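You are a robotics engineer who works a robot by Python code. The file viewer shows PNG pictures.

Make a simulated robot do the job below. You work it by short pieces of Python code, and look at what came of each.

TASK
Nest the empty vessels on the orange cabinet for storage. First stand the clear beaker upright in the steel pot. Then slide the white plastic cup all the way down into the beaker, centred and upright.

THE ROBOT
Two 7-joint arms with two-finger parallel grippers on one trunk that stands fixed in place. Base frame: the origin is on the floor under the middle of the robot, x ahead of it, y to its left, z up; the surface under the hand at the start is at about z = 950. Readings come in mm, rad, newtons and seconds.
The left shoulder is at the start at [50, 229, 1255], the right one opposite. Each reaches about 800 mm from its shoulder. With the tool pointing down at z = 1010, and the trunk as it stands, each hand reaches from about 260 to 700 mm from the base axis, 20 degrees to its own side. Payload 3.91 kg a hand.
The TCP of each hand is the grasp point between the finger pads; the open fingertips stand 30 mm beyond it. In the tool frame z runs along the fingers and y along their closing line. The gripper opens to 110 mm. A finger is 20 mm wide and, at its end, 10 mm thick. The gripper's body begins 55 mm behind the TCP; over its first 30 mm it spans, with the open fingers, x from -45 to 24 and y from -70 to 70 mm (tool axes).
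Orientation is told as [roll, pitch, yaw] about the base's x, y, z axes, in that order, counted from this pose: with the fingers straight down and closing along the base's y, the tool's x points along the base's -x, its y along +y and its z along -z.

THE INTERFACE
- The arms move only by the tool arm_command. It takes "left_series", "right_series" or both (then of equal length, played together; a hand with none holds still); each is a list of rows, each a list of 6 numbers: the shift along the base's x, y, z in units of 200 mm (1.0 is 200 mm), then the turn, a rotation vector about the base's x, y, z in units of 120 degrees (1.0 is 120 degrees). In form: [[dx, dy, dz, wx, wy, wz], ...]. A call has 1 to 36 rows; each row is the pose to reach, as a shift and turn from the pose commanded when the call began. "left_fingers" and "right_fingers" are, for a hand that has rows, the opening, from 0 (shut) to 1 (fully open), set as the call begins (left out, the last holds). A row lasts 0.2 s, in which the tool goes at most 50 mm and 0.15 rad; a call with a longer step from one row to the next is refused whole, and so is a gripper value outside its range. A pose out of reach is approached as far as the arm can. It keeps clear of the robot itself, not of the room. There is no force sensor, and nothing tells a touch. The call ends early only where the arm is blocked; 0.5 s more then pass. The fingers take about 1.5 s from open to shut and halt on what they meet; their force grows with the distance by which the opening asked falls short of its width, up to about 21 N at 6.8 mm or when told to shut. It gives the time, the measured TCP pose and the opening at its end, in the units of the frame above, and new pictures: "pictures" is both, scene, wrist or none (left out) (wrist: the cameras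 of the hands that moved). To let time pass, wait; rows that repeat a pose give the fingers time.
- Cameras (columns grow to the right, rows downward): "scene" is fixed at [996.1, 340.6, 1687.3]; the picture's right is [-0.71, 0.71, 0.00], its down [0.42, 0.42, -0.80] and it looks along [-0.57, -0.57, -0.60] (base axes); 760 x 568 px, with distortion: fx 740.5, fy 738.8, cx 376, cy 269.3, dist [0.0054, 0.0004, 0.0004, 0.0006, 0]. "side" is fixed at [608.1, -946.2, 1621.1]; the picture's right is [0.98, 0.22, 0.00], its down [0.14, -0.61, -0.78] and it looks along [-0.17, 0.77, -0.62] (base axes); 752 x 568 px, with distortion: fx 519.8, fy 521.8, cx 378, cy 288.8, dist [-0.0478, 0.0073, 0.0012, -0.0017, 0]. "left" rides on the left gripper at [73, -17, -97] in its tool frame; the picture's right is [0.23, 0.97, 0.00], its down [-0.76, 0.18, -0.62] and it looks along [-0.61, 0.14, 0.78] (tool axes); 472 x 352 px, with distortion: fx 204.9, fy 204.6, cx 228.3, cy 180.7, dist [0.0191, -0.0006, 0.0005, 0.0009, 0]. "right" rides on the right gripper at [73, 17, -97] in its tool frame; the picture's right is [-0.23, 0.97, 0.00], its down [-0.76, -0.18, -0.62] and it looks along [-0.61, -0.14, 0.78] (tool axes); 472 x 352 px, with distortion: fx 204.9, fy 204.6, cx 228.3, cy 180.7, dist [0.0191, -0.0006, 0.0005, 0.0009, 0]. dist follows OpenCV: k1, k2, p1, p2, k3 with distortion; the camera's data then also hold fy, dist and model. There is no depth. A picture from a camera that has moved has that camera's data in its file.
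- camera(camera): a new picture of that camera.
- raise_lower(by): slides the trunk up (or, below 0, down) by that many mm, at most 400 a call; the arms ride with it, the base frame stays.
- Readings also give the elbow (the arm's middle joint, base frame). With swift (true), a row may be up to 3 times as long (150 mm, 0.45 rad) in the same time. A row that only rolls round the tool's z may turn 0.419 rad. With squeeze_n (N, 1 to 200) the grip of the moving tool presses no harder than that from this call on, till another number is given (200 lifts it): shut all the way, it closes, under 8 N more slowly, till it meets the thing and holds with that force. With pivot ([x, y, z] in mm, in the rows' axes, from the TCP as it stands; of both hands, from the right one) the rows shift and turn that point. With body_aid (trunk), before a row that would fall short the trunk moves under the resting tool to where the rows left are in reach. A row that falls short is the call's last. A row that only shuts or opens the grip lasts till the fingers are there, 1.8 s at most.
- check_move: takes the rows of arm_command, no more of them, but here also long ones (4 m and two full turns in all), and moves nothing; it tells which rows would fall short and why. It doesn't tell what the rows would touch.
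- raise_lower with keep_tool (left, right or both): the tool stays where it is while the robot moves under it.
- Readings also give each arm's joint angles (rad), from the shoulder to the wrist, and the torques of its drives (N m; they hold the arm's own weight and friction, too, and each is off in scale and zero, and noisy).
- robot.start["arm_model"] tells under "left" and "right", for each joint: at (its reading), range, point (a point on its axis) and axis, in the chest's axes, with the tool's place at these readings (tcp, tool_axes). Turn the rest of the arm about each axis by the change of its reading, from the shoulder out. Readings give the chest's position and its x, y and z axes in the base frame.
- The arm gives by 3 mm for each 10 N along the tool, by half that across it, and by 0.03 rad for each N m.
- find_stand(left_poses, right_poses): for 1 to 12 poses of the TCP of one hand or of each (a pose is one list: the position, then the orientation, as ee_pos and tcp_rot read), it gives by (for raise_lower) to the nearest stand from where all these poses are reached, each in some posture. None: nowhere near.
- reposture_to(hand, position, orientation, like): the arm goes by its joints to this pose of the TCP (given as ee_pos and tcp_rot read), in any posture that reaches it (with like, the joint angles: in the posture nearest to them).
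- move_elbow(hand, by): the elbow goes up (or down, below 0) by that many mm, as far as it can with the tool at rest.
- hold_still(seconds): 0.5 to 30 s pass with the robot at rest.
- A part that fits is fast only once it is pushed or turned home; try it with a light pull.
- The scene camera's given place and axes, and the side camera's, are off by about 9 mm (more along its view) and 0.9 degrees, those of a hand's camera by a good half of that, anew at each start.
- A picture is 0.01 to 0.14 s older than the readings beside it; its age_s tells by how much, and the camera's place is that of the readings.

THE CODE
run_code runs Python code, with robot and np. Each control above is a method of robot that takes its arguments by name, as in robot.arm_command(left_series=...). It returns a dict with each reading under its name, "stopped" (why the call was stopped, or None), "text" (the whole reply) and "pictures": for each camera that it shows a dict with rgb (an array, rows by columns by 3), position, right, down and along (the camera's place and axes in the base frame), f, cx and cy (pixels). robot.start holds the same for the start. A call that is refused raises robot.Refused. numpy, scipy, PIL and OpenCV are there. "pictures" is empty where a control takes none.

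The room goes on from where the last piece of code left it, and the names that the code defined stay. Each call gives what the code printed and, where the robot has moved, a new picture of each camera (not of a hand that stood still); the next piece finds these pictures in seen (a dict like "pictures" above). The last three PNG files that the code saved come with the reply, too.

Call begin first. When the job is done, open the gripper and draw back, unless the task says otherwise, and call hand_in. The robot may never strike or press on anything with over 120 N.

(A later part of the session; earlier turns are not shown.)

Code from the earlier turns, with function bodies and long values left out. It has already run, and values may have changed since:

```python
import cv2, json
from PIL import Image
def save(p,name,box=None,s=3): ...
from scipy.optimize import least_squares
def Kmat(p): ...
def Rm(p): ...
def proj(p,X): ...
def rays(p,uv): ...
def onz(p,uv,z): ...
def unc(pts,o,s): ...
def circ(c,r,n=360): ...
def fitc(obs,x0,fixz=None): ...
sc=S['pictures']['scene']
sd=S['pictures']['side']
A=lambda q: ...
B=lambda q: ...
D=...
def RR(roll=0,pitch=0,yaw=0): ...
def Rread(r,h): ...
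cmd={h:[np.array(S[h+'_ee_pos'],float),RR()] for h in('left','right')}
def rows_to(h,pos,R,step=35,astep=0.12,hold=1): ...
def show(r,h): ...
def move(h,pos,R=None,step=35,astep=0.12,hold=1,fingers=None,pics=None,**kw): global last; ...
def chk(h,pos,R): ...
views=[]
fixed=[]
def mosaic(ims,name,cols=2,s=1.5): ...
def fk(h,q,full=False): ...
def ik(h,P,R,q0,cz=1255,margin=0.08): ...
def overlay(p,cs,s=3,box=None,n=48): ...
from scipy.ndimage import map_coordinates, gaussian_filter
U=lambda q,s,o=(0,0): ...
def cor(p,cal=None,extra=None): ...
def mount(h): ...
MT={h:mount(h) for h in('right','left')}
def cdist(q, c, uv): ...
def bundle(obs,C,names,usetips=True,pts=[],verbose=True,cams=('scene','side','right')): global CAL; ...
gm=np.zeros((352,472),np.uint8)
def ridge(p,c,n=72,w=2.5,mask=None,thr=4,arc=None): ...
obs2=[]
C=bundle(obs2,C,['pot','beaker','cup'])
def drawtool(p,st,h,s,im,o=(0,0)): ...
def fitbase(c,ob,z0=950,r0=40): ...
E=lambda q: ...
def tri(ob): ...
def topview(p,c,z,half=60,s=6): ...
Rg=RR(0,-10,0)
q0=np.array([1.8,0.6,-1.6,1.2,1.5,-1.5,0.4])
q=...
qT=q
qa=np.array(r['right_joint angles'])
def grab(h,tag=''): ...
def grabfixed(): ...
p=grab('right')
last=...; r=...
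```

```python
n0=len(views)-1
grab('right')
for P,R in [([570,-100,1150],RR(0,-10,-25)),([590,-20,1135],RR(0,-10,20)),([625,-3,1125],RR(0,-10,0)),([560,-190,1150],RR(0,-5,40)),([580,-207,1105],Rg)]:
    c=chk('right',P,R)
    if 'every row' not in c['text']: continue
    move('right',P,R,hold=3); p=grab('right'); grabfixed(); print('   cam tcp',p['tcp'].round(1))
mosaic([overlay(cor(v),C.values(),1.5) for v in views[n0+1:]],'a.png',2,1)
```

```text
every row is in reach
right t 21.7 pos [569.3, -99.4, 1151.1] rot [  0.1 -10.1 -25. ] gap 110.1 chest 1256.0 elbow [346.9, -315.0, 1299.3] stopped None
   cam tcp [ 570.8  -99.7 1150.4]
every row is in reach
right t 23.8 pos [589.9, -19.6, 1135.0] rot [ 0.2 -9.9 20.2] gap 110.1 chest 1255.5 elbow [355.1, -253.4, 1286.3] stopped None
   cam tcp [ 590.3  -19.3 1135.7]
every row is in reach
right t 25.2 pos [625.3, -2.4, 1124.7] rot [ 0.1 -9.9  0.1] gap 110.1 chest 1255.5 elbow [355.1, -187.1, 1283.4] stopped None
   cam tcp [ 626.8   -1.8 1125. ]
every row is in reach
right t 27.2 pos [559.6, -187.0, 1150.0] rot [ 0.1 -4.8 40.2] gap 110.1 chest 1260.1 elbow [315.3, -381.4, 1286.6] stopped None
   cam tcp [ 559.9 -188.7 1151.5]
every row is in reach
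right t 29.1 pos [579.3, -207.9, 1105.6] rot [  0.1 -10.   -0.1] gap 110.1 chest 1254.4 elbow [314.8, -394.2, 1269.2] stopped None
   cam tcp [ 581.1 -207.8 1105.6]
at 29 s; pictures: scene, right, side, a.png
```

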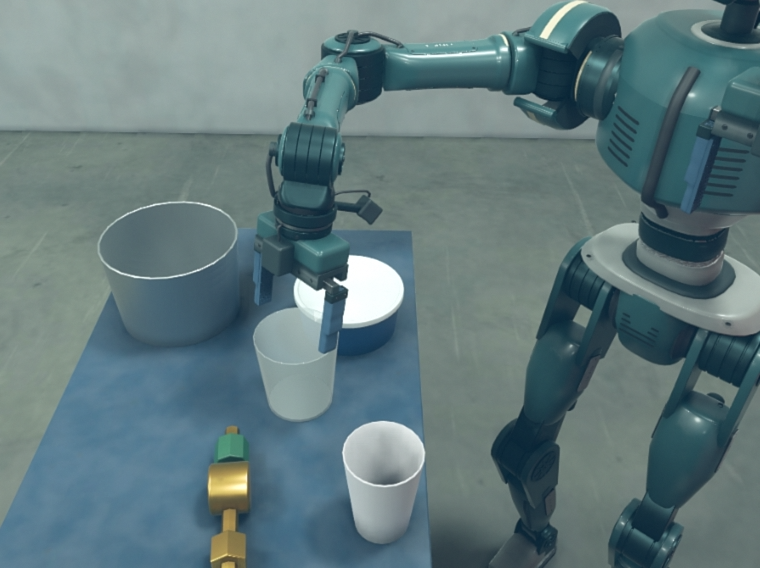

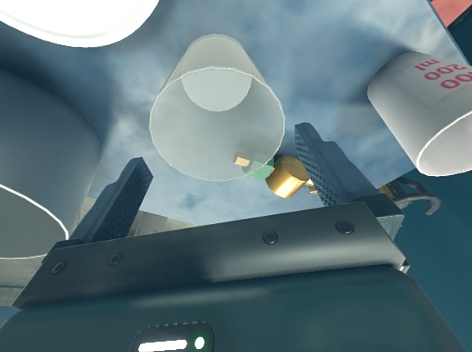

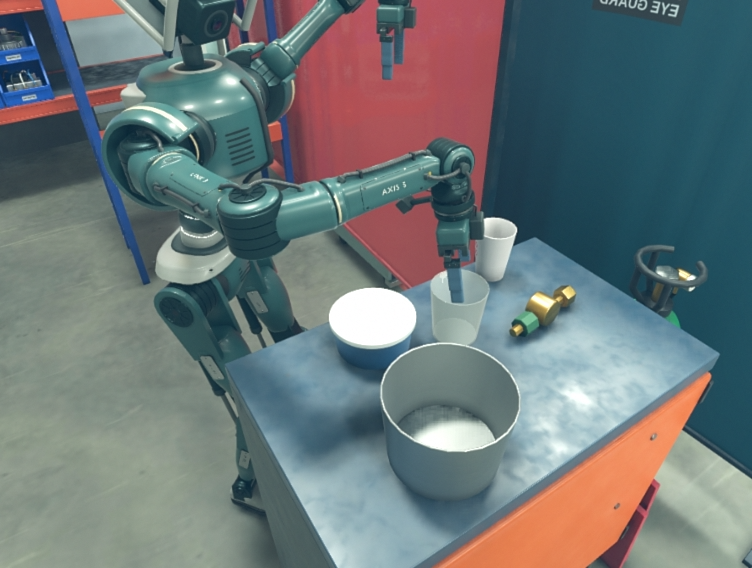

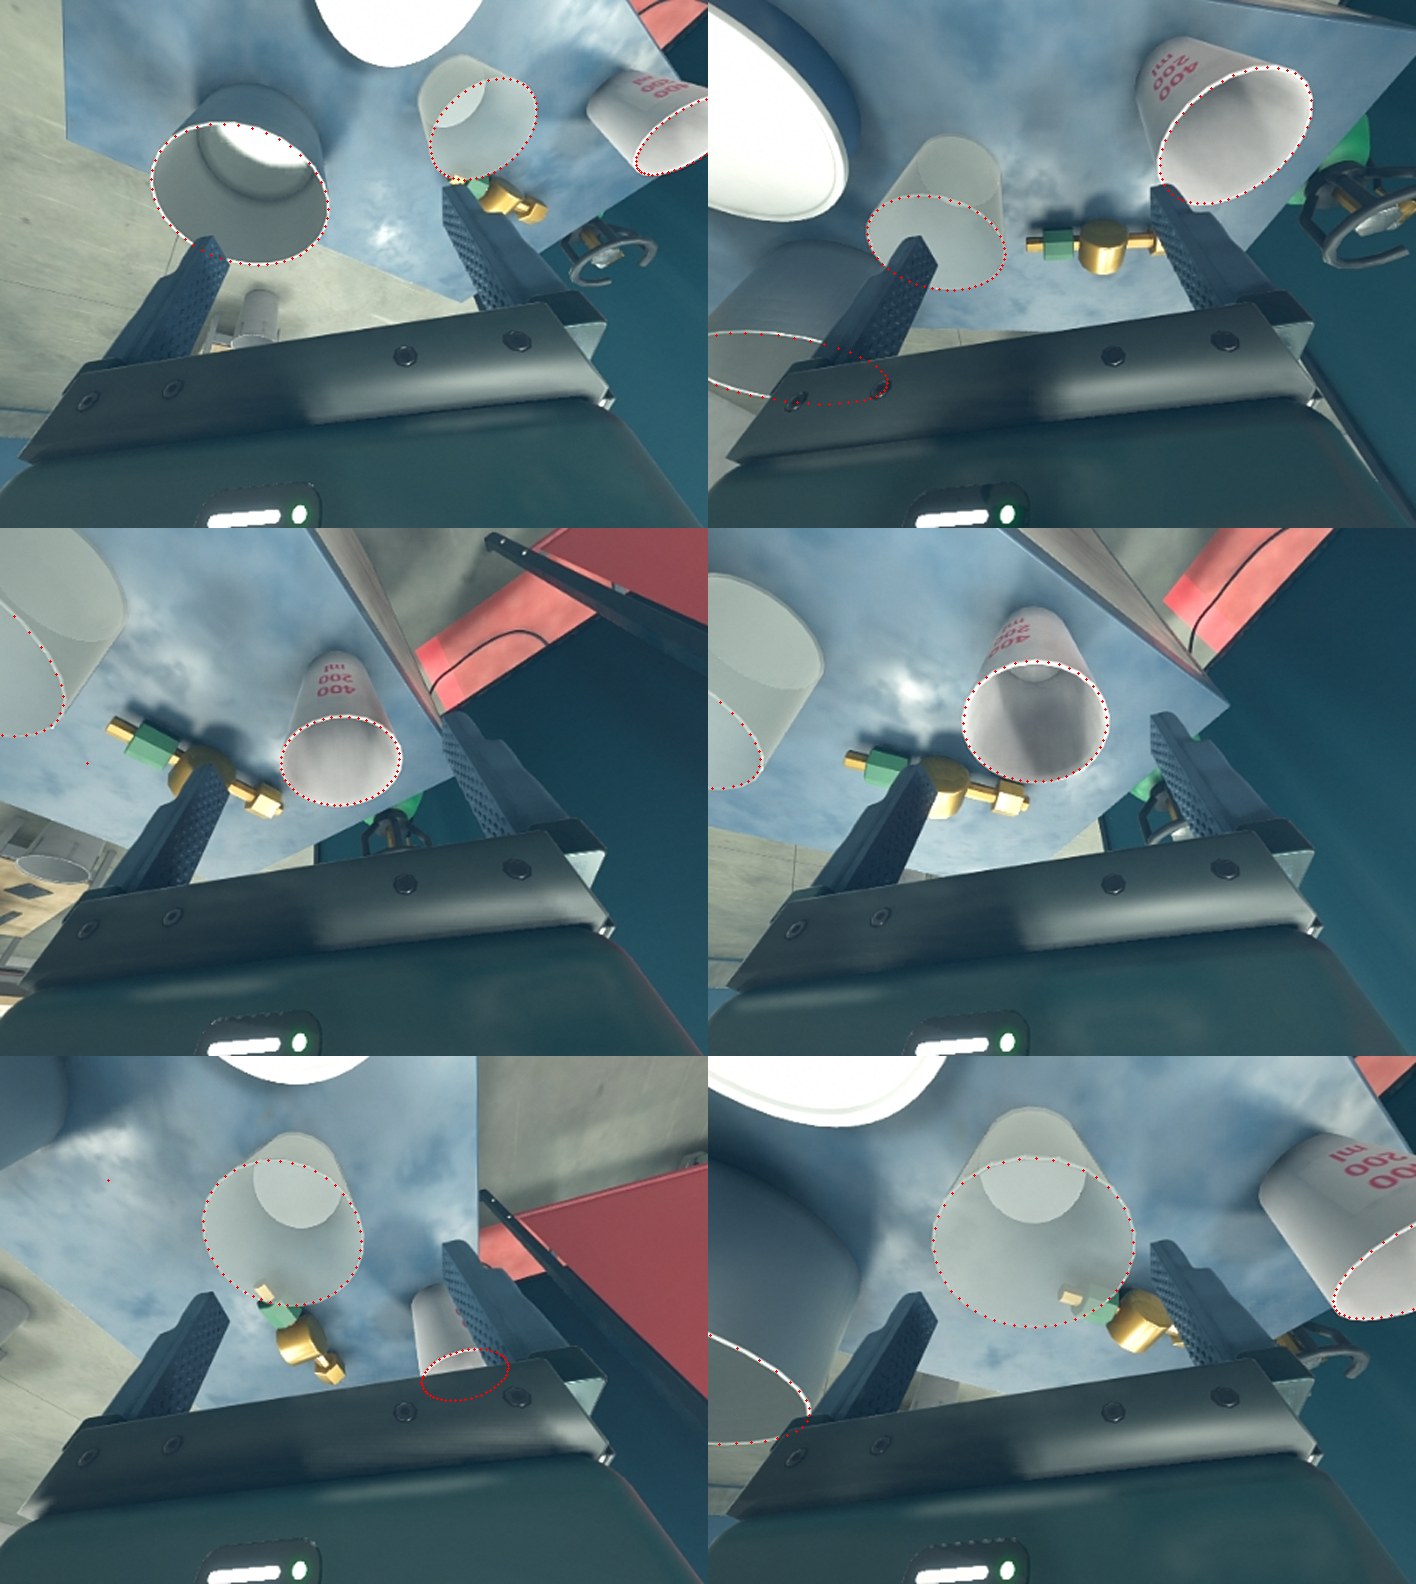

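```python
obs3=list(obs2)
for p in views[n0:]:
    for k in('pot','beaker','cup'):
        uv=ridge(p,C[k],mask=gm,thr=4)
        if len(uv)>=12: obs3.append((p,k,uv))
C=bundle(obs3,C,['pot','beaker','cup'])
def fit1(p,c,free=(0,1),**kw):
    c=np.array(c,float)
    for it in range(2):
        uv=ridge(p,c,mask=gm if p['hand']=='right' else None,**kw); q=cor(p)
        def res(x):
            cc=c.copy(); cc[list(free)]=x; return cdist(q,cc,uv)
        r=least_squares(res,c[list(free)],loss='soft_l1',f_scale=0.5); c[list(free)]=r.x
    return c,len(uv),r.fun.std().round(2)
def intool(p,X): return (p['Rt'].T@(np.array(X[:3])-p['tcp'])).round(1)
bk=C['beaker']
move('right',[bk[0]-3,bk[1],bk[2]+36],Rg,step=10,hold=3)
p=grab('right'); c,n,e=fit1(p,bk,(0,1,2)); print(c.round(1),n,e,intool(p,c),p['tcp'])
Image.fromarray(overlay(cor(p),[c],3)).save('a.png')
```

```text
scene pot 72 0.08 0.13 | scene beaker 33 0.02 0.34 | scene cup 49 -0.02 0.13 | side pot 62 -0.04 0.18 | side beaker 30 -0.1 0.31 | side cup 33 0.11 0.22 | right pot 43 0.1 0.14 | right beaker 38 0.03 0.31 | right cup 72 0.11 0.14 | right pot 27 -0.06 0.15 | right beaker 53 -0.12 0.37 | right cup 29 0.0 0.2 | right pot 53 0.01 0.23 | right pot 60 -0.02 0.22 | right pot 27 0.02 0.15 | right beaker 58 -0.0 0.4 | right cup 41 0.09 0.12 | right pot 52 -0.11 0.13 | right beaker 44 0.22 0.16 | right cup 59 0.2 0.12 | right pot 53 -0.01 0.14 | right beaker 50 0.19 0.17 | right cup 43 0.11 0.15 | right pot 15 -0.06 0.1 | right beaker 47 0.16 0.23 | right cup 60 -0.08 0.18 | right beaker 23 -0.04 0.24 | right cup 70 -0.05 0.15 | right beaker 21 0.0 0.19 | right cup 72 -0.04 0.31 | right beaker 66 -0.09 0.21 | right pot 13 -0.01 0.13 | right beaker 61 -0.02 0.27 | right cup 32 -0.01 0.14 | tips [ 0.51 -0.2   0.99  0.71 -0.51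 -0.15 -0.17  0.04]
scene [-2.  12.4 16.9  6.5 -3.  12.6] [2.4 3.  2.5 3.3 2.7 2.6]
side [ 1.2  0.2  1.6 -4.7  3.7 -1.7] [2.6 2.1 2.2 2.6 3.  3.7]
right [  5.9  -1.6  -4.3   8.6 -12.5  -1.2] [0.3 0.3 0.6 1.3 1.3 1.2]
pot [ 598.1 -467.8 1077.8   93.3] [0.6 0.5 0.7 0.2]
beaker [ 586.2 -207.  1058.    50.8] [0.5 0.3 0.7 0.1]
cup [ 639.7   -3.  1063.3   40.7] [0.6 0.5 0.7 0.1]
right t 30.2 pos [583.9, -206.1, 1094.1] rot [  0.1 -10.   -0.1] gap 110.1 chest 1254.4 elbow [313.6, -392.1, 1264.4] stopped None
[ 585.5 -208.  1058.7   50.8] 58 0.28 [ 4.3 -0.2 35.7] [ 583.56569795 -207.77033011 1094.63621481]
at 30 s; pictures: scene, right, side, a.png
```

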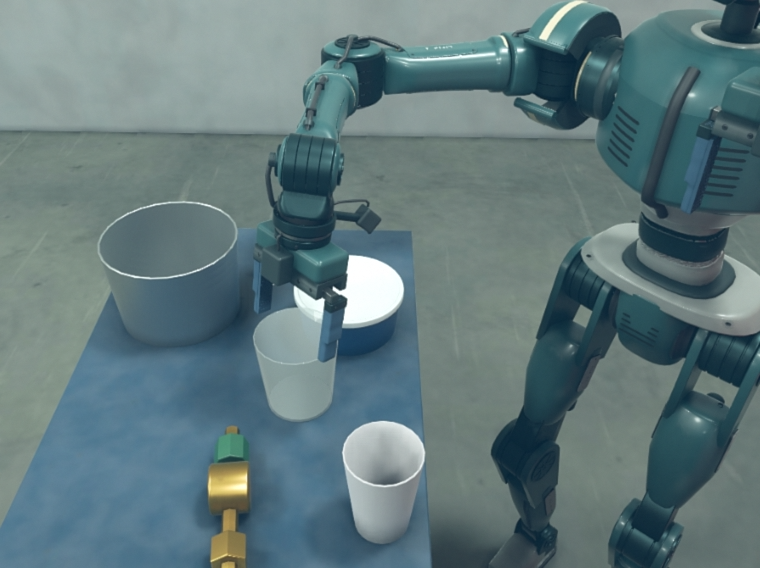

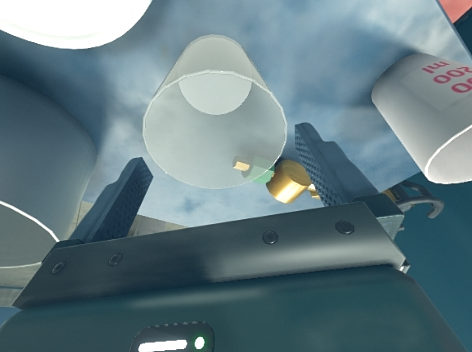

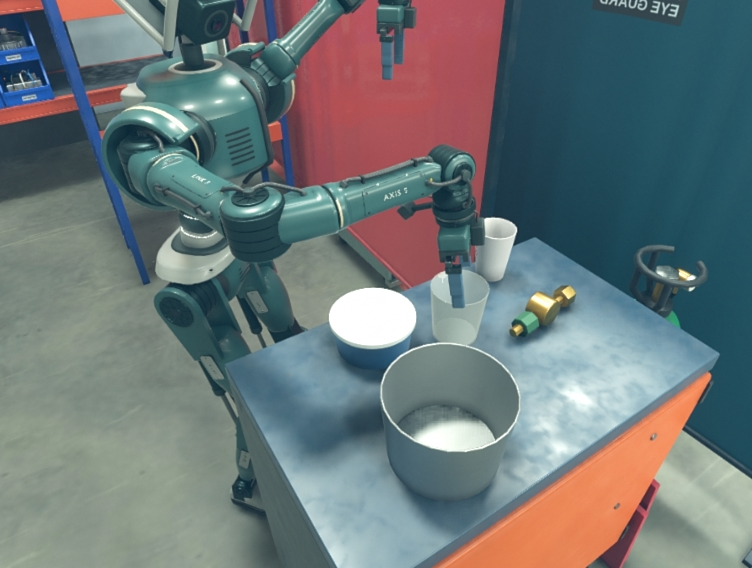

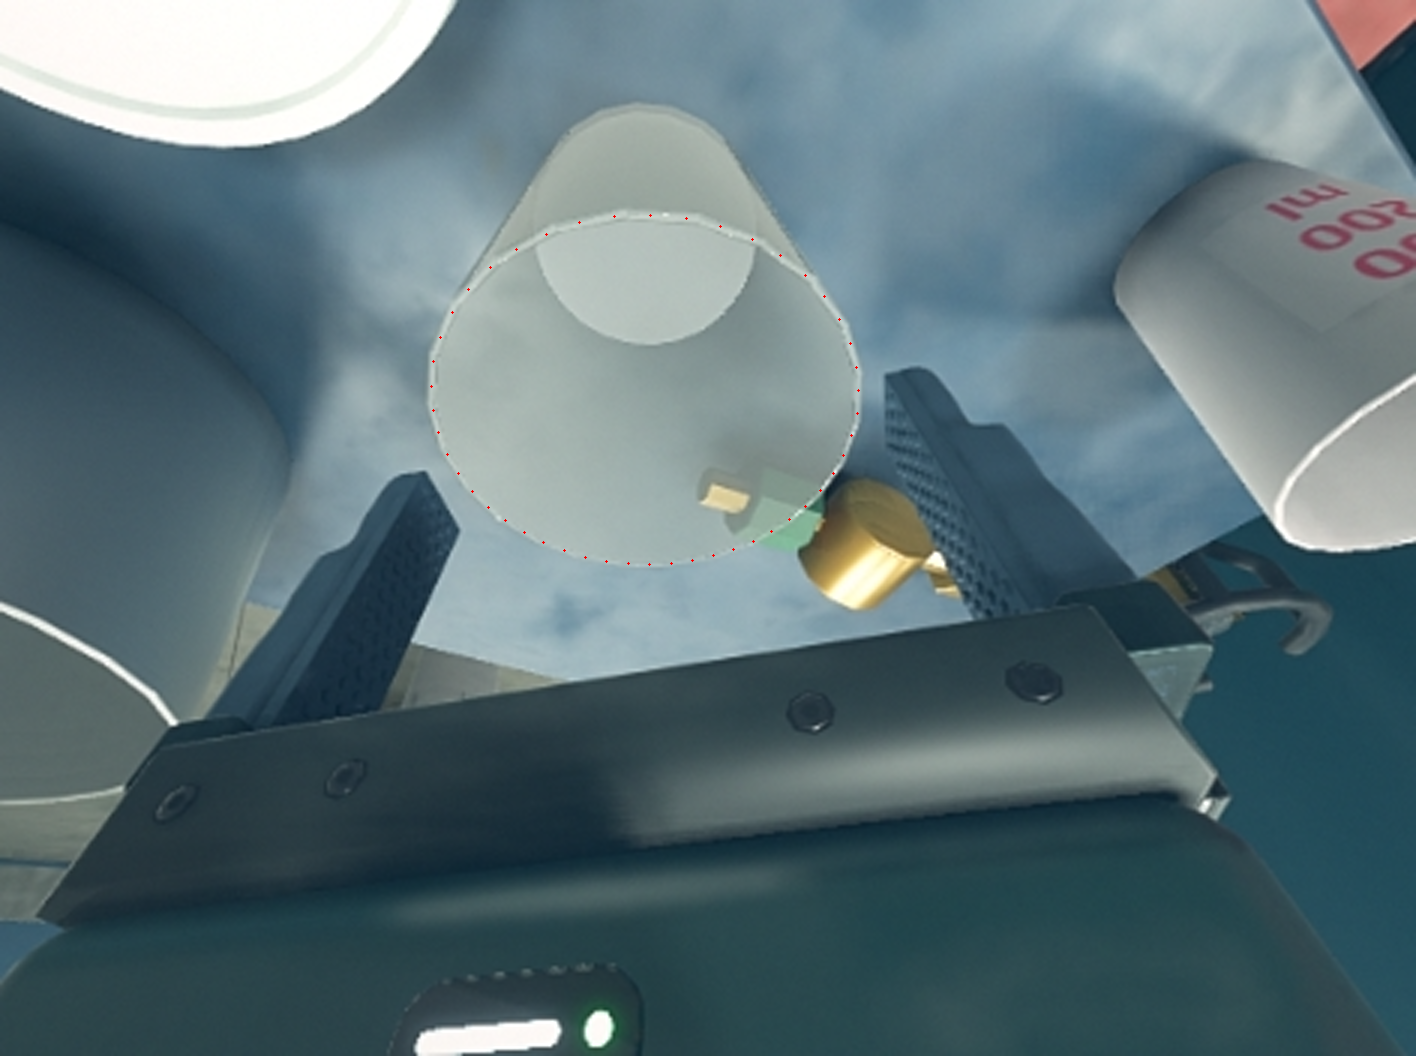

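```python
move('right',[bk[0]-1,bk[1],bk[2]+4],Rg,step=4,hold=3)
p=grab('right'); c0=np.array(bk); c,n,e=fit1(p,c0,(0,1,2),w=3); print(c.round(1),n,e,intool(p,c),p['tcp'])
Image.fromarray(overlay(cor(p),[c],3)).save('a.png')
```

```text
right t 32.7 pos [583.2, -207.5, 1061.7] rot [  0.1 -10.   -0.1] gap 110.1 chest 1254.4 elbow [315.1, -390.1, 1245.8] stopped None
[ 585.9 -207.6 1059.1   50.8] 35 0.48 [0.5 0.2 3.2] [ 585.8851552  -207.79287319 1062.37488871]
at 33 s; pictures: scene, right, side, a.png
```

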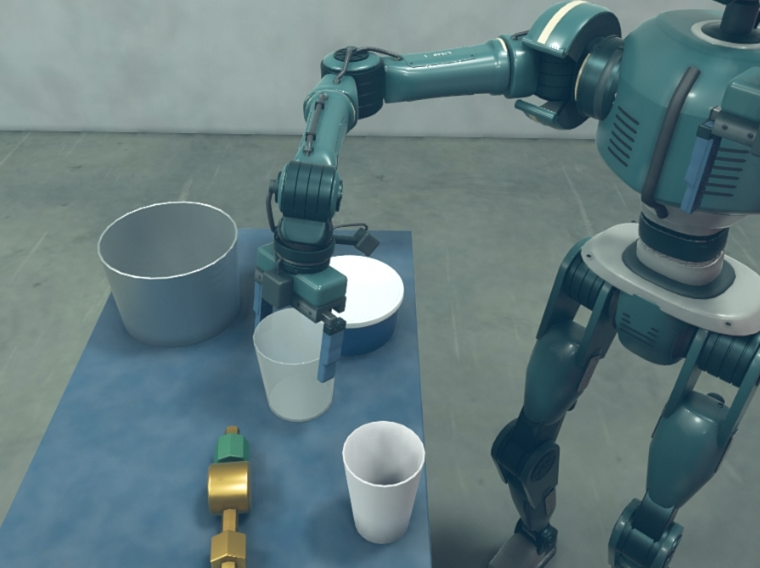

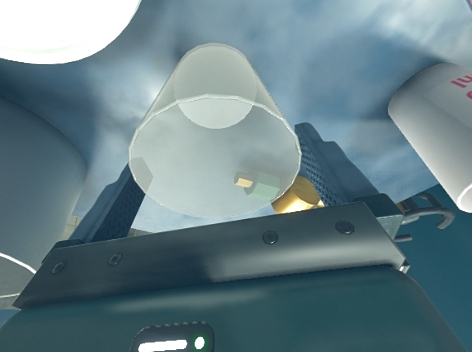

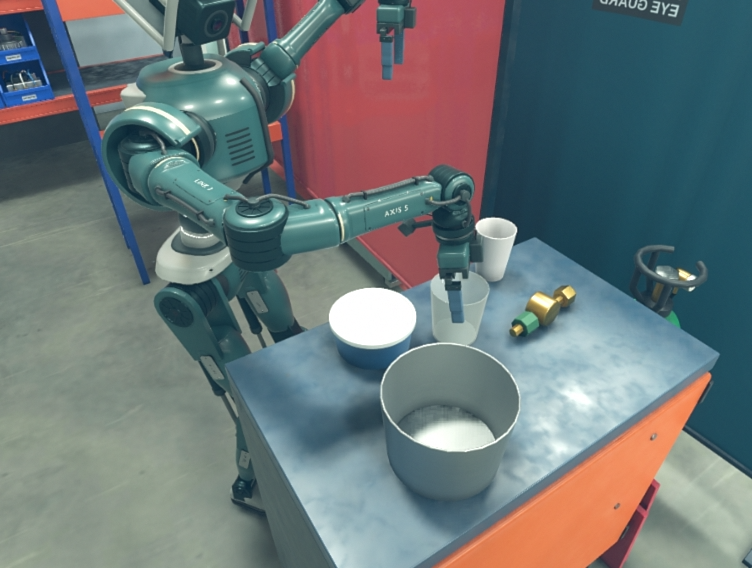

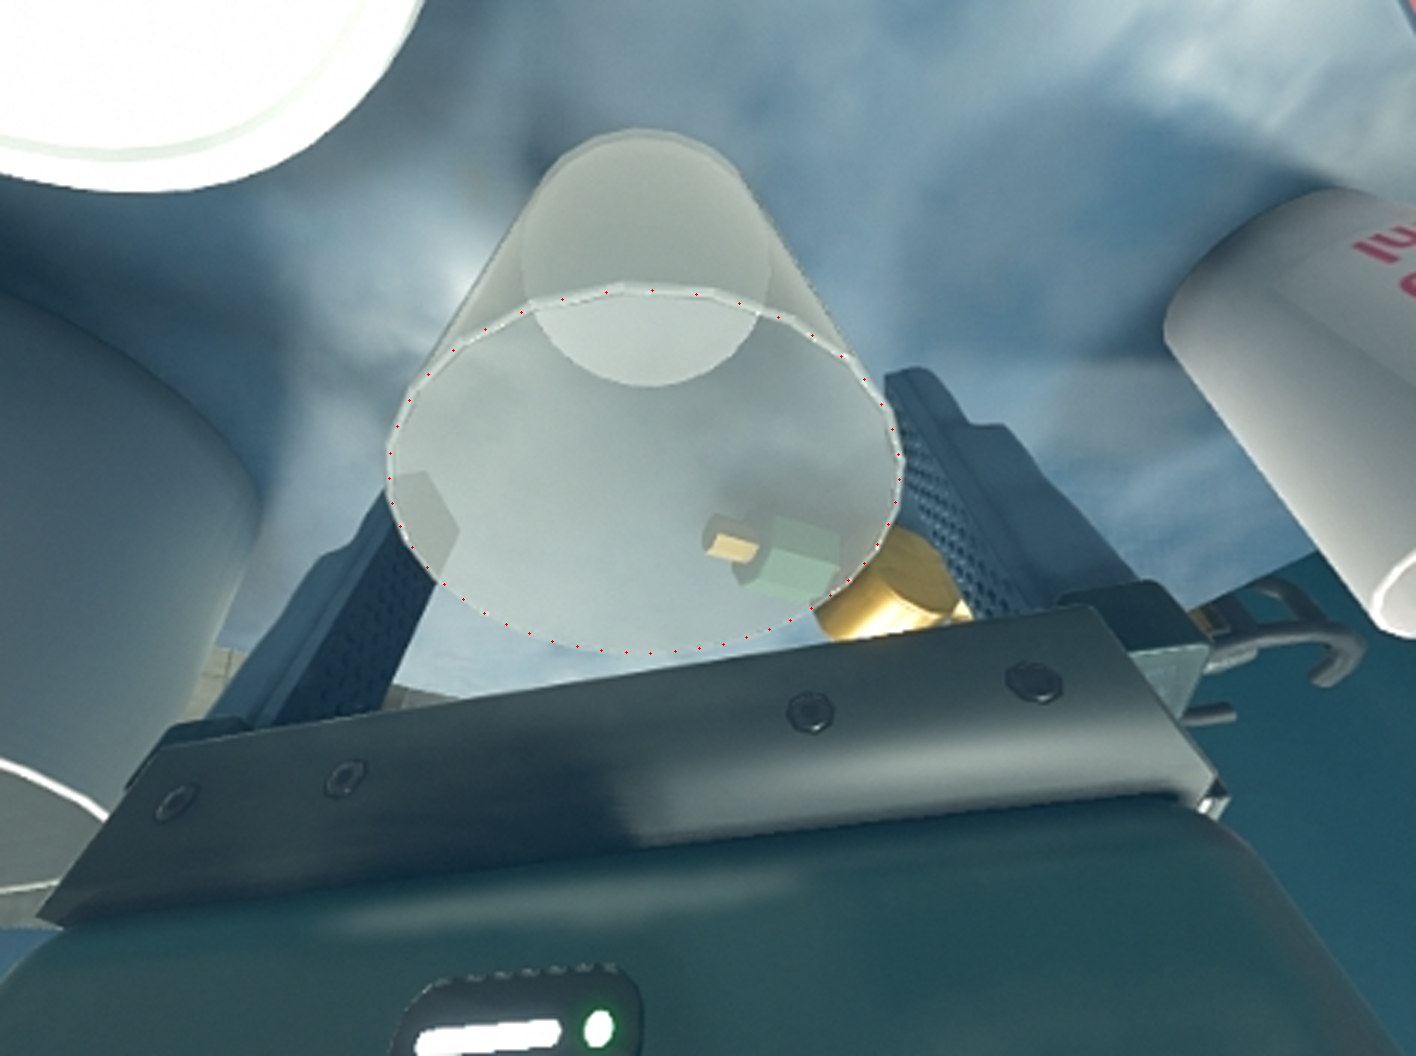

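```python
Pg=cmd['right'][0].copy()
r=move('right',Pg,hold=7,fingers=0,squeeze_n=10)
p=grab('right'); c,n,e=fit1(p,bk,(0,1,2),w=3); print(c.round(1),n,e,intool(p,c)); pgrip=p
if 95<r['right_finger_gap']<106:
    r=move('right',Pg+[0,0,25],step=6,hold=3)
    p=grab('right'); c,n,e=fit1(p,np.array(c)+[0,0,25,0],(0,1,2),w=3); print(c.round(1),n,e,intool(p,c))
    f=grabfixed()
    mosaic([overlay(cor(pgrip),[bk],1.5),overlay(cor(p),[c,c-[0,0,109,9.3]],1.5)],'a.png',2,1)
```

```text
right t 35.1 pos [583.2, -207.6, 1061.7] rot [  0.1 -10.   -0.1] gap 99.5 chest 1254.4 elbow [315.1, -390.1, 1245.8] stopped None
[ 587.  -209.  1057.7   50.8] 40 0.75 [-0.2 -1.2  4.9]
right t 36.8 pos [585.2, -205.3, 1087.5] rot [  0.1 -10.   -0.1] gap 99.5 chest 1254.4 elbow [312.1, -393.6, 1256.3] stopped None
[ 587.2 -207.7 1080.4   50.8] 34 0.8 [-0.3 -1.1  5.3]
at 37 s; pictures: scene, right, side, a.png
```

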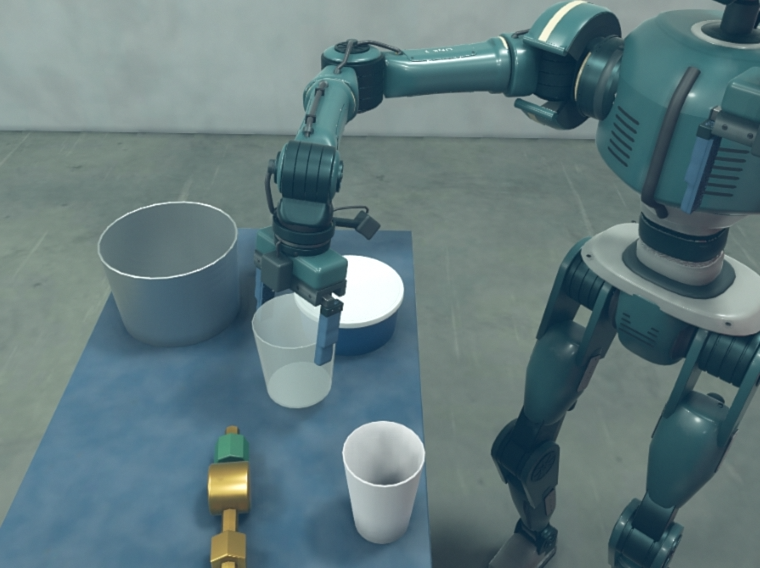

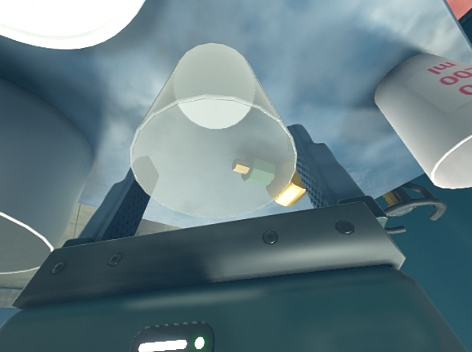

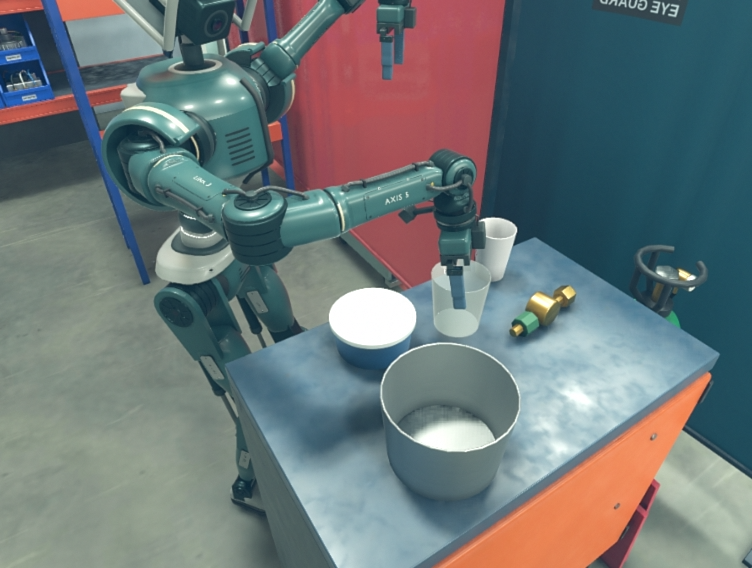

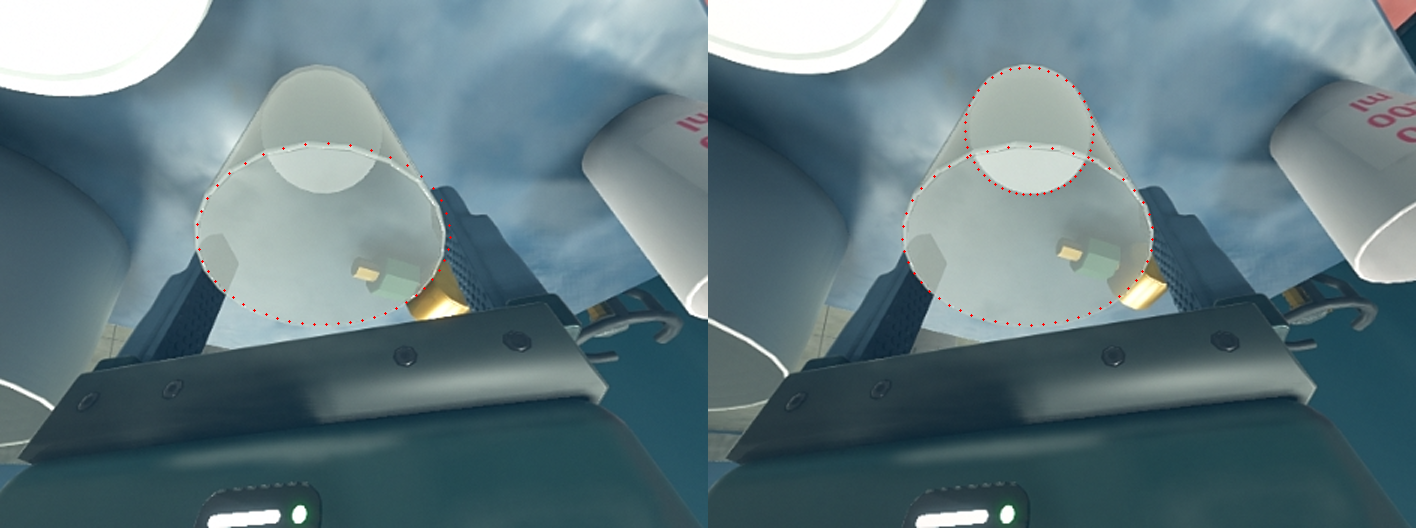

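```python
pt=C['pot']
move('right',[Pg[0],Pg[1],1225],step=20,hold=1)
Pover=np.array([pt[0]-1.5,pt[1]+1,1225])
c=chk('right',Pover,Rg)
if 'every row' in c['text']:
    move('right',Pover,step=15,hold=3)
    p=grab('right'); f=grabfixed()
    b=np.r_[p['tcp']+p['Rt']@[-0.3,-1.1,5.3],50.8]; c,n,e=fit1(p,b,(0,1,2),w=3); print(c.round(1),n,e,intool(p,c))
    mosaic([overlay(cor(p),[c,c-[0,0,109,9.3],pt],2),overlay(cor(f['scene']),[c,c-[0,0,109,9.3],pt],2,(0,0,472,352))],'a.png',2,1)
    chk('right',[Pover[0],Pover[1],1060],Rg)
```

```text
right t 38.6 pos [585.2, -206.1, 1224.4] rot [ 0.1 -9.9 -0.1] gap 99.5 chest 1254.4 elbow [317.3, -369.8, 1318.0] stopped None
every row is in reach
right t 42.8 pos [596.7, -466.6, 1223.8] rot [  0.1 -10.   -0.1] gap 99.5 chest 1256.7 elbow [277.4, -428.7, 1315.2] stopped None
[ 597.2 -467.4 1219.6   50.8] 36 0.93 [-0.3 -1.   5. ]
every row is in reach
at 43 s; pictures: scene, right, side, a.png
```

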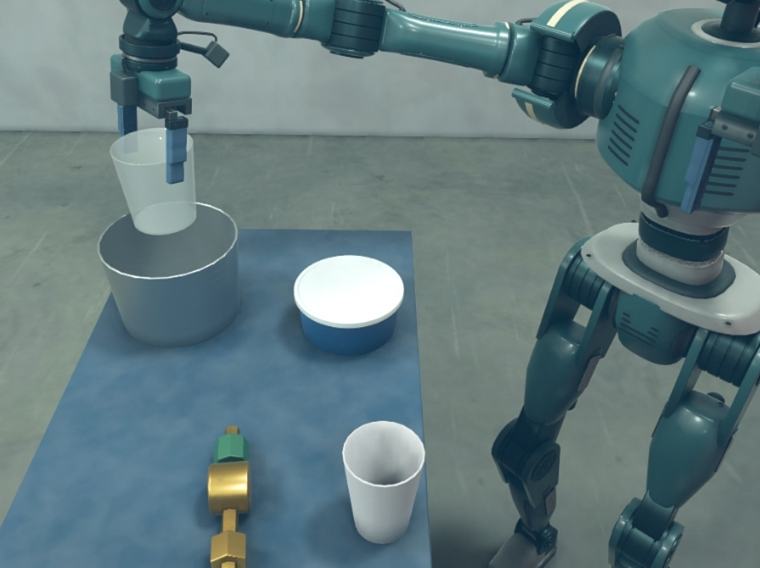

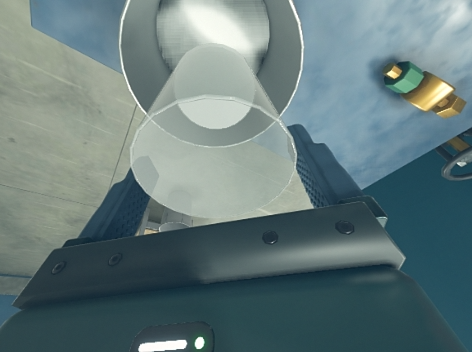

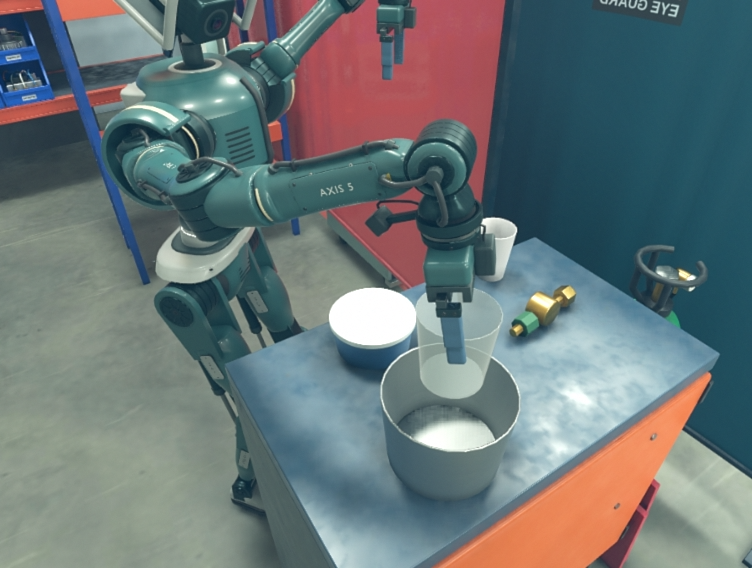

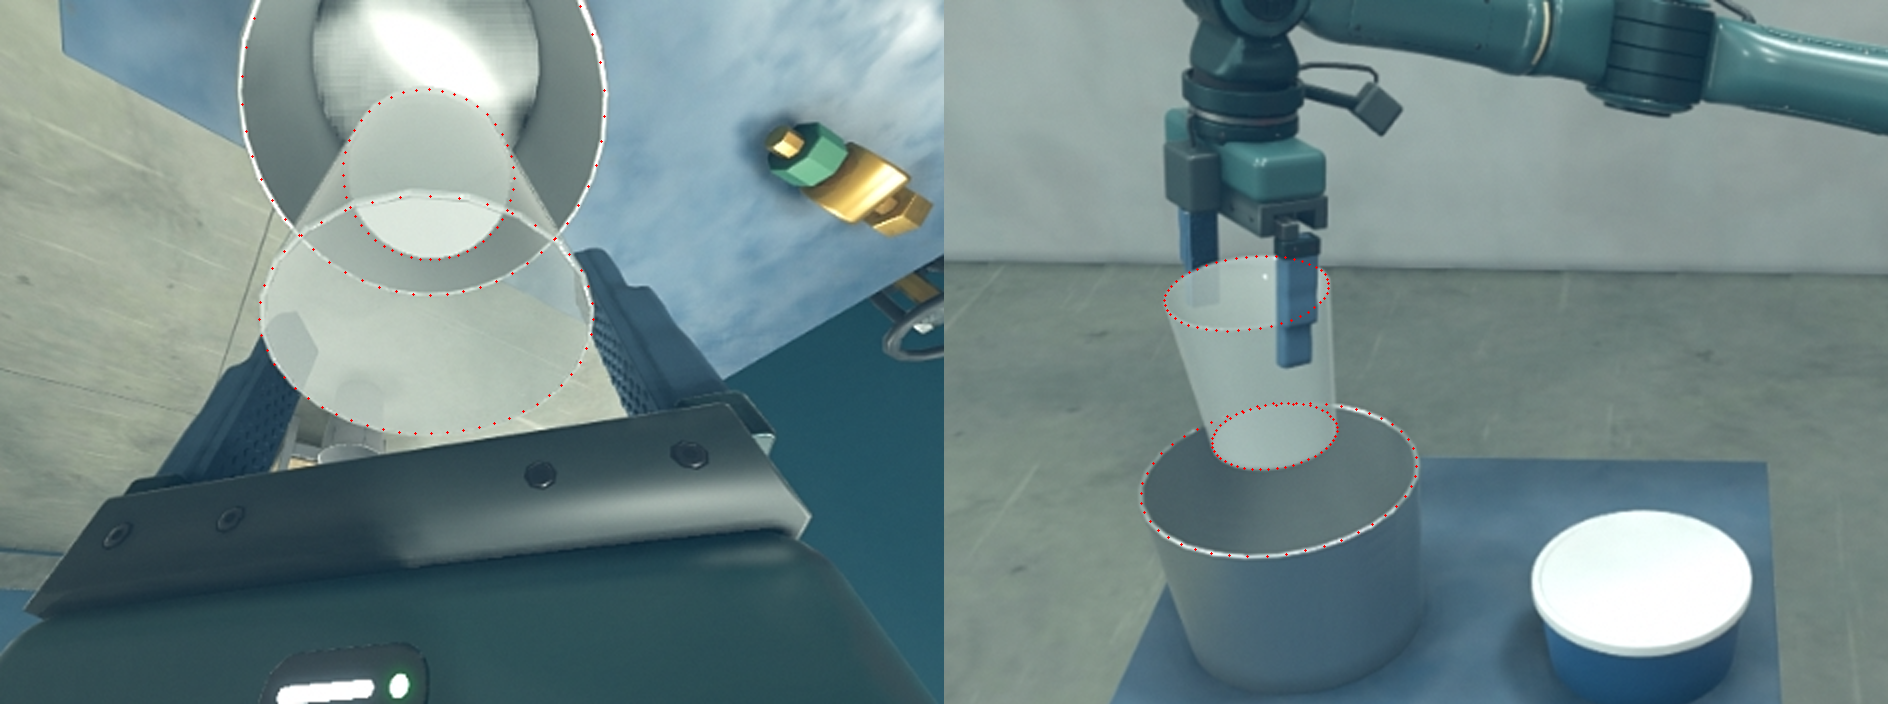

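```python
move('right',[Pover[0]+.5,Pover[1],1100],step=15,hold=0)
move('right',[Pover[0]+.5,Pover[1],1075],step=6,hold=3)
pref=grab('right')
def shift(a,b,box):
    x0,y0,x1,y1=box
    g=lambda p:(lambda i:gaussian_filter(i,.8)-gaussian_filter(i,4))(p['rgb'].astype(np.float32).mean(2))[y0:y1,x0:x1].astype(np.float32)
    W=np.eye(2,3,dtype=np.float32)
    try: cc,W=cv2.findTransformECC(g(a),g(b),W,cv2.MOTION_TRANSLATION,(3,100,1e-5),None,1)
    except Exception: return None
    return W[:,2].round(2),round(cc,2)
for z in (1070,1067,1065):
    r=move('right',[Pover[0]+.5,Pover[1],z],step=2,hold=2); p=grab('right')
    print(z,p['tcp'].round(1),shift(pref,p,(170,88,260,112)),r['right_joint torques'])
Image.fromarray(overlay(cor(p),[pt],3)).save('a.png')
```

```text
right t 45.1 pos [597.8, -466.9, 1100.4] rot [  0.1 -10.   -0.1] gap 99.5 chest 1257.0 elbow [266.2, -452.4, 1261.8] stopped None
right t 46.7 pos [597.1, -466.3, 1075.5] rot [  0.1 -10.   -0.1] gap 99.5 chest 1256.9 elbow [265.3, -452.7, 1247.6] stopped None
right t 47.9 pos [596.4, -466.2, 1070.4] rot [  0.1 -10.   -0.1] gap 99.5 chest 1256.9 elbow [263.5, -452.6, 1250.0] stopped None
1070 [ 597.3 -467.7 1070.9] (array([-0.01,  0.01], dtype=float32), 0.99) [15.17, 0.17, 5.53, -0.65, -0.02, 0.29, -0.09]
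right t 48.8 pos [597.4, -467.5, 1068.3] rot [  0.1 -10.   -0.1] gap 99.5 chest 1256.9 elbow [262.8, -454.2, 1246.3] stopped None
1067 [ 598.6 -465.7 1068. ] (array([0.02, 0.04], dtype=float32), 0.98) [15.78, 0.52, 5.56, -0.35, 0.01, 0.2, -0.08]
right t 49.5 pos [598.0, -466.8, 1065.5] rot [  0.1 -10.   -0.1] gap 99.5 chest 1257.0 elbow [264.2, -455.3, 1247.5] stopped None
1065 [ 597.8 -466.5 1066.1] (array([0.02, 0.04], dtype=float32), 0.97) [15.09, 0.41, 5.32, -0.43, 0.04, 0.2, -0.09]
at 50 s; pictures: scene, right, side, a.png
```

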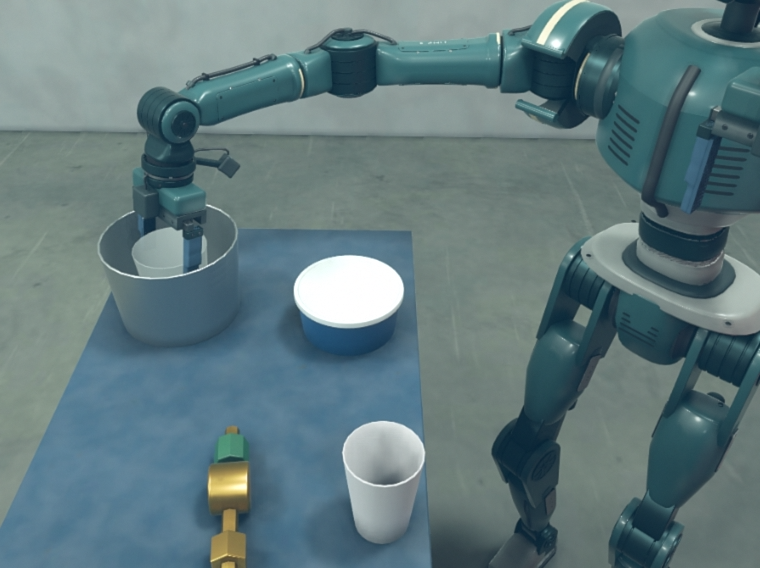

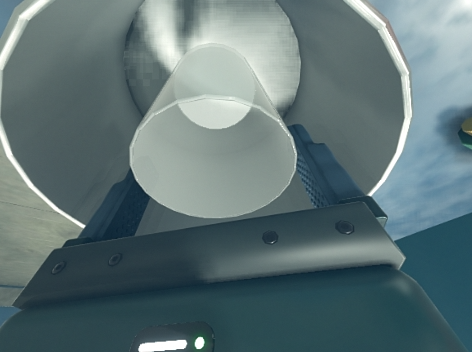

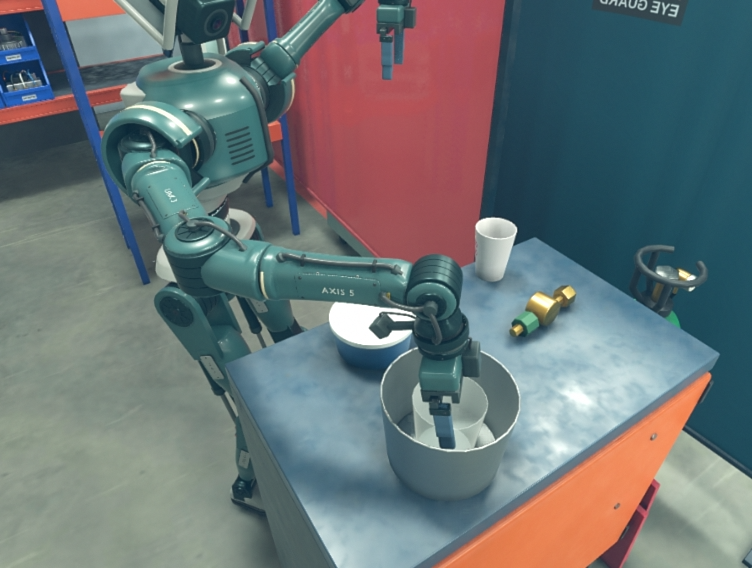

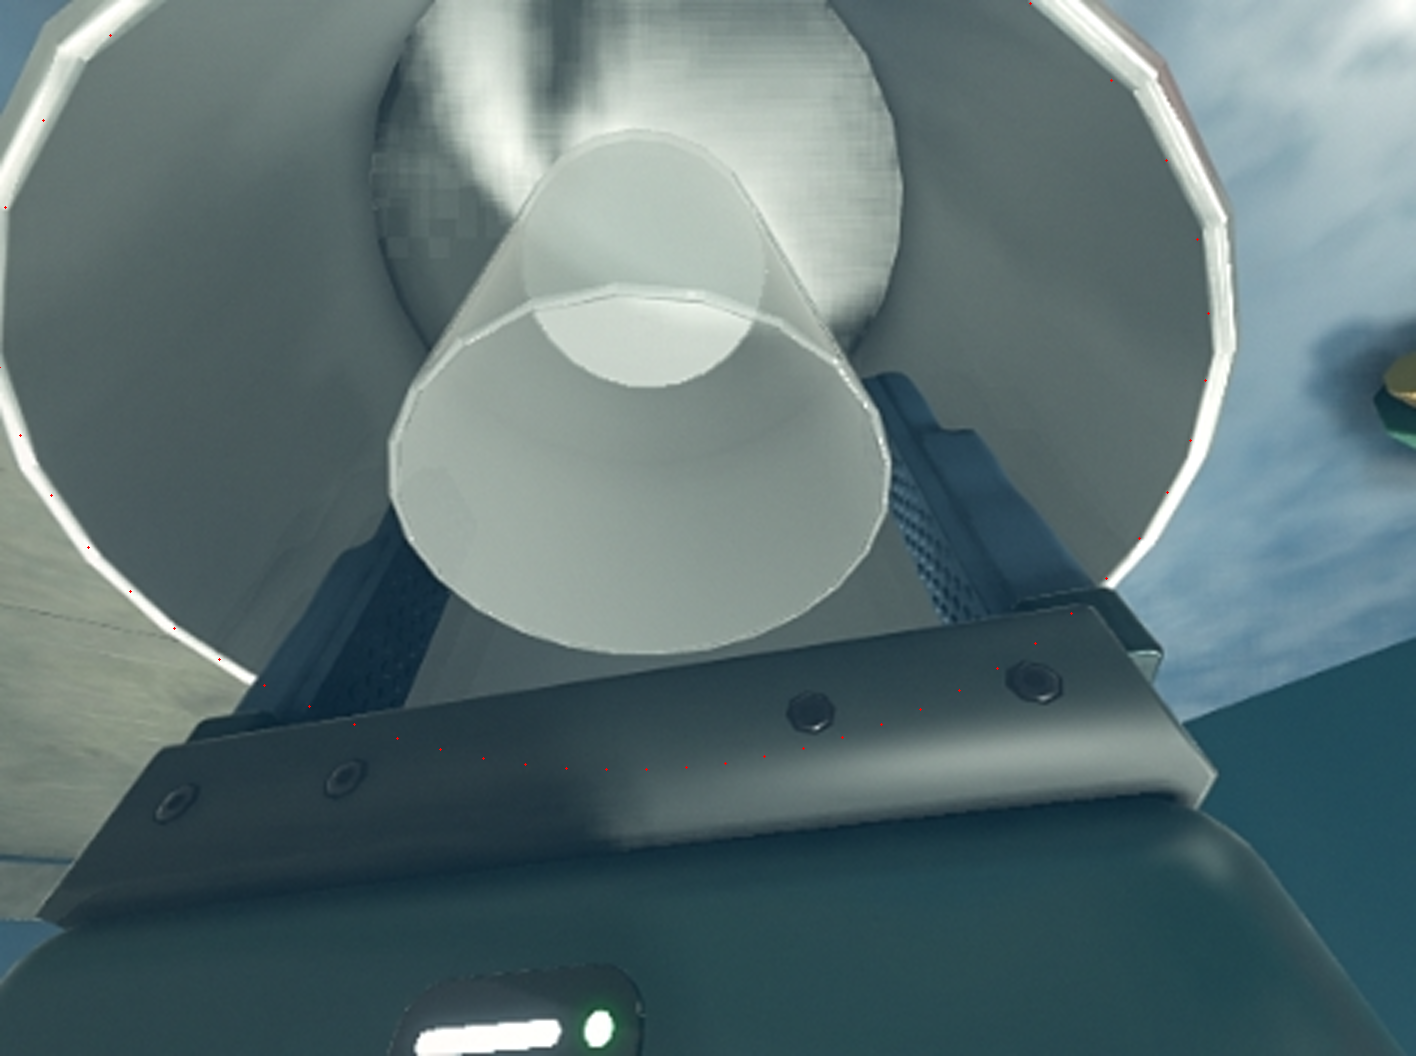

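```python
for z in (1063.5,1062,1060.5):
    r=move('right',[Pover[0]+.5,Pover[1],z],step=2,hold=2); p=grab('right')
    s=shift(pref,p,(170,88,260,112)); print(z,p['tcp'].round(1),s,r['right_joint torques'])
    if r['right_joint torques'][0]<13.5 or (s and np.abs(s[0]).max()>0.3): break
```

```text
right t 50.2 pos [596.8, -466.3, 1065.4] rot [  0.1 -10.   -0.1] gap 99.5 chest 1257.0 elbow [264.2, -455.3, 1247.5] stopped None
1063.5 [ 596.7 -467.2 1066.6] (array([-0.03,  0.11], dtype=float32), 0.97) [13.56, 0.43, 4.53, -0.38, 0.03, 0.08, -0.1]
right t 50.9 pos [596.7, -466.2, 1065.3] rot [  0.  -10.1  -0.1] gap 99.5 chest 1257.1 elbow [264.0, -452.2, 1242.1] stopped None
1062 [ 596.5 -467.  1066.6] (array([-0.03,  0.16], dtype=float32), 0.96) [11.39, 0.48, 3.61, -0.32, 0.2, -0.11, -0.09]
at 51 s; pictures: scene, side
```

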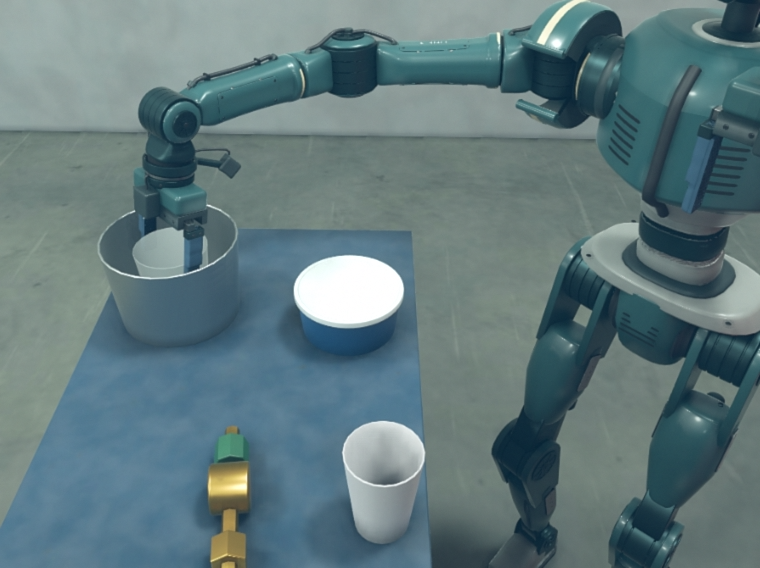

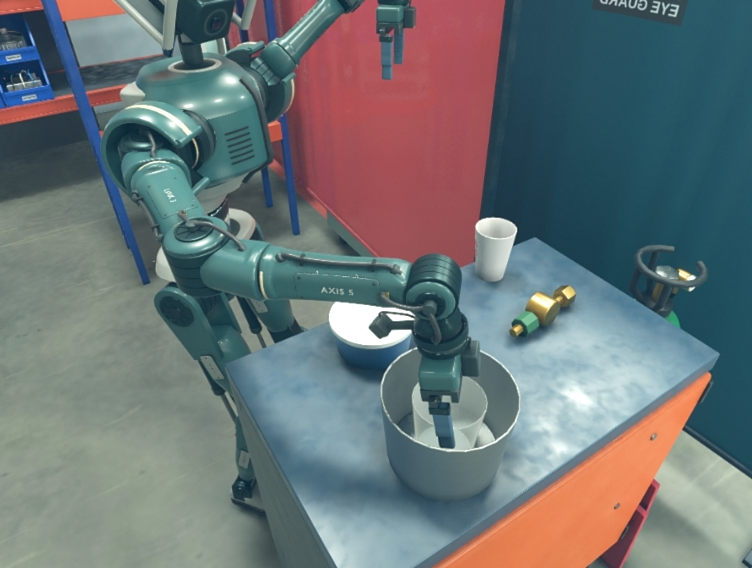

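```python
Pp=np.array([Pover[0]+.5,Pover[1],1064.3])
move('right',Pp,step=2,hold=1)
r=move('right',Pp,hold=5,fingers=1)
p=grab('right'); b=np.array([pt[0],pt[1],1061.3,50.8]); c,n,e=fit1(p,b,(0,1,2),w=4); print(c.round(1),n,e,intool(p,c))
if r['right_finger_gap']>108 and abs(intool(p,c)[1])<2.2:
    move('right',Pp+[0,0,40],step=5,hold=2); nb=len(views); p=grab('right')
    move('right',Pp+[0,0,75],step=15,hold=3); p2=grab('right'); f=grabfixed()
    for q in (p,p2):
        c,n,e=fit1(q,b,(0,1,2),w=3); print(c.round(1),n,e,fit1(q,pt,(0,1,2),w=3))
    Image.fromarray(overlay(cor(p2),[c,pt],3)).save('a.png')
```

```text
right t 51.9 pos [596.0, -467.3, 1064.8] rot [  0.1 -10.1  -0.1] gap 99.5 chest 1253.9 elbow [262.1, -456.4, 1250.2] stopped None
right t 53.5 pos [596.9, -467.4, 1065.5] rot [  0.1 -10.1  -0.1] gap 109.9 chest 1254.0 elbow [262.1, -456.4, 1250.2] stopped None
[ 598.2 -468.5 1061.8   50.8] 36 0.55 [ 0.1 -0.8  3.2]
right t 55.6 pos [595.7, -467.1, 1104.3] rot [  0.1 -10.1  -0.1] gap 109.9 chest 1254.0 elbow [264.9, -452.9, 1261.3] stopped None
right t 56.9 pos [597.3, -468.4, 1139.9] rot [  0.1 -10.1  -0.1] gap 109.9 chest 1254.0 elbow [269.6, -448.6, 1277.8] stopped None
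[ 597.9 -469.7 1062.1   50.8] 49 0.35 (array([ 596.67204714, -468.65344357, 1079.32573897,   93.26035702]), 38, np.float64(0.39))
[ 598.6 -467.1 1060.3   50.8] 50 0.28 (array([ 597.59904596, -466.17772753, 1077.94700286,   93.26035702]), 45, np.float64(0.26))
at 57 s; pictures: scene, right, side, a.png
```

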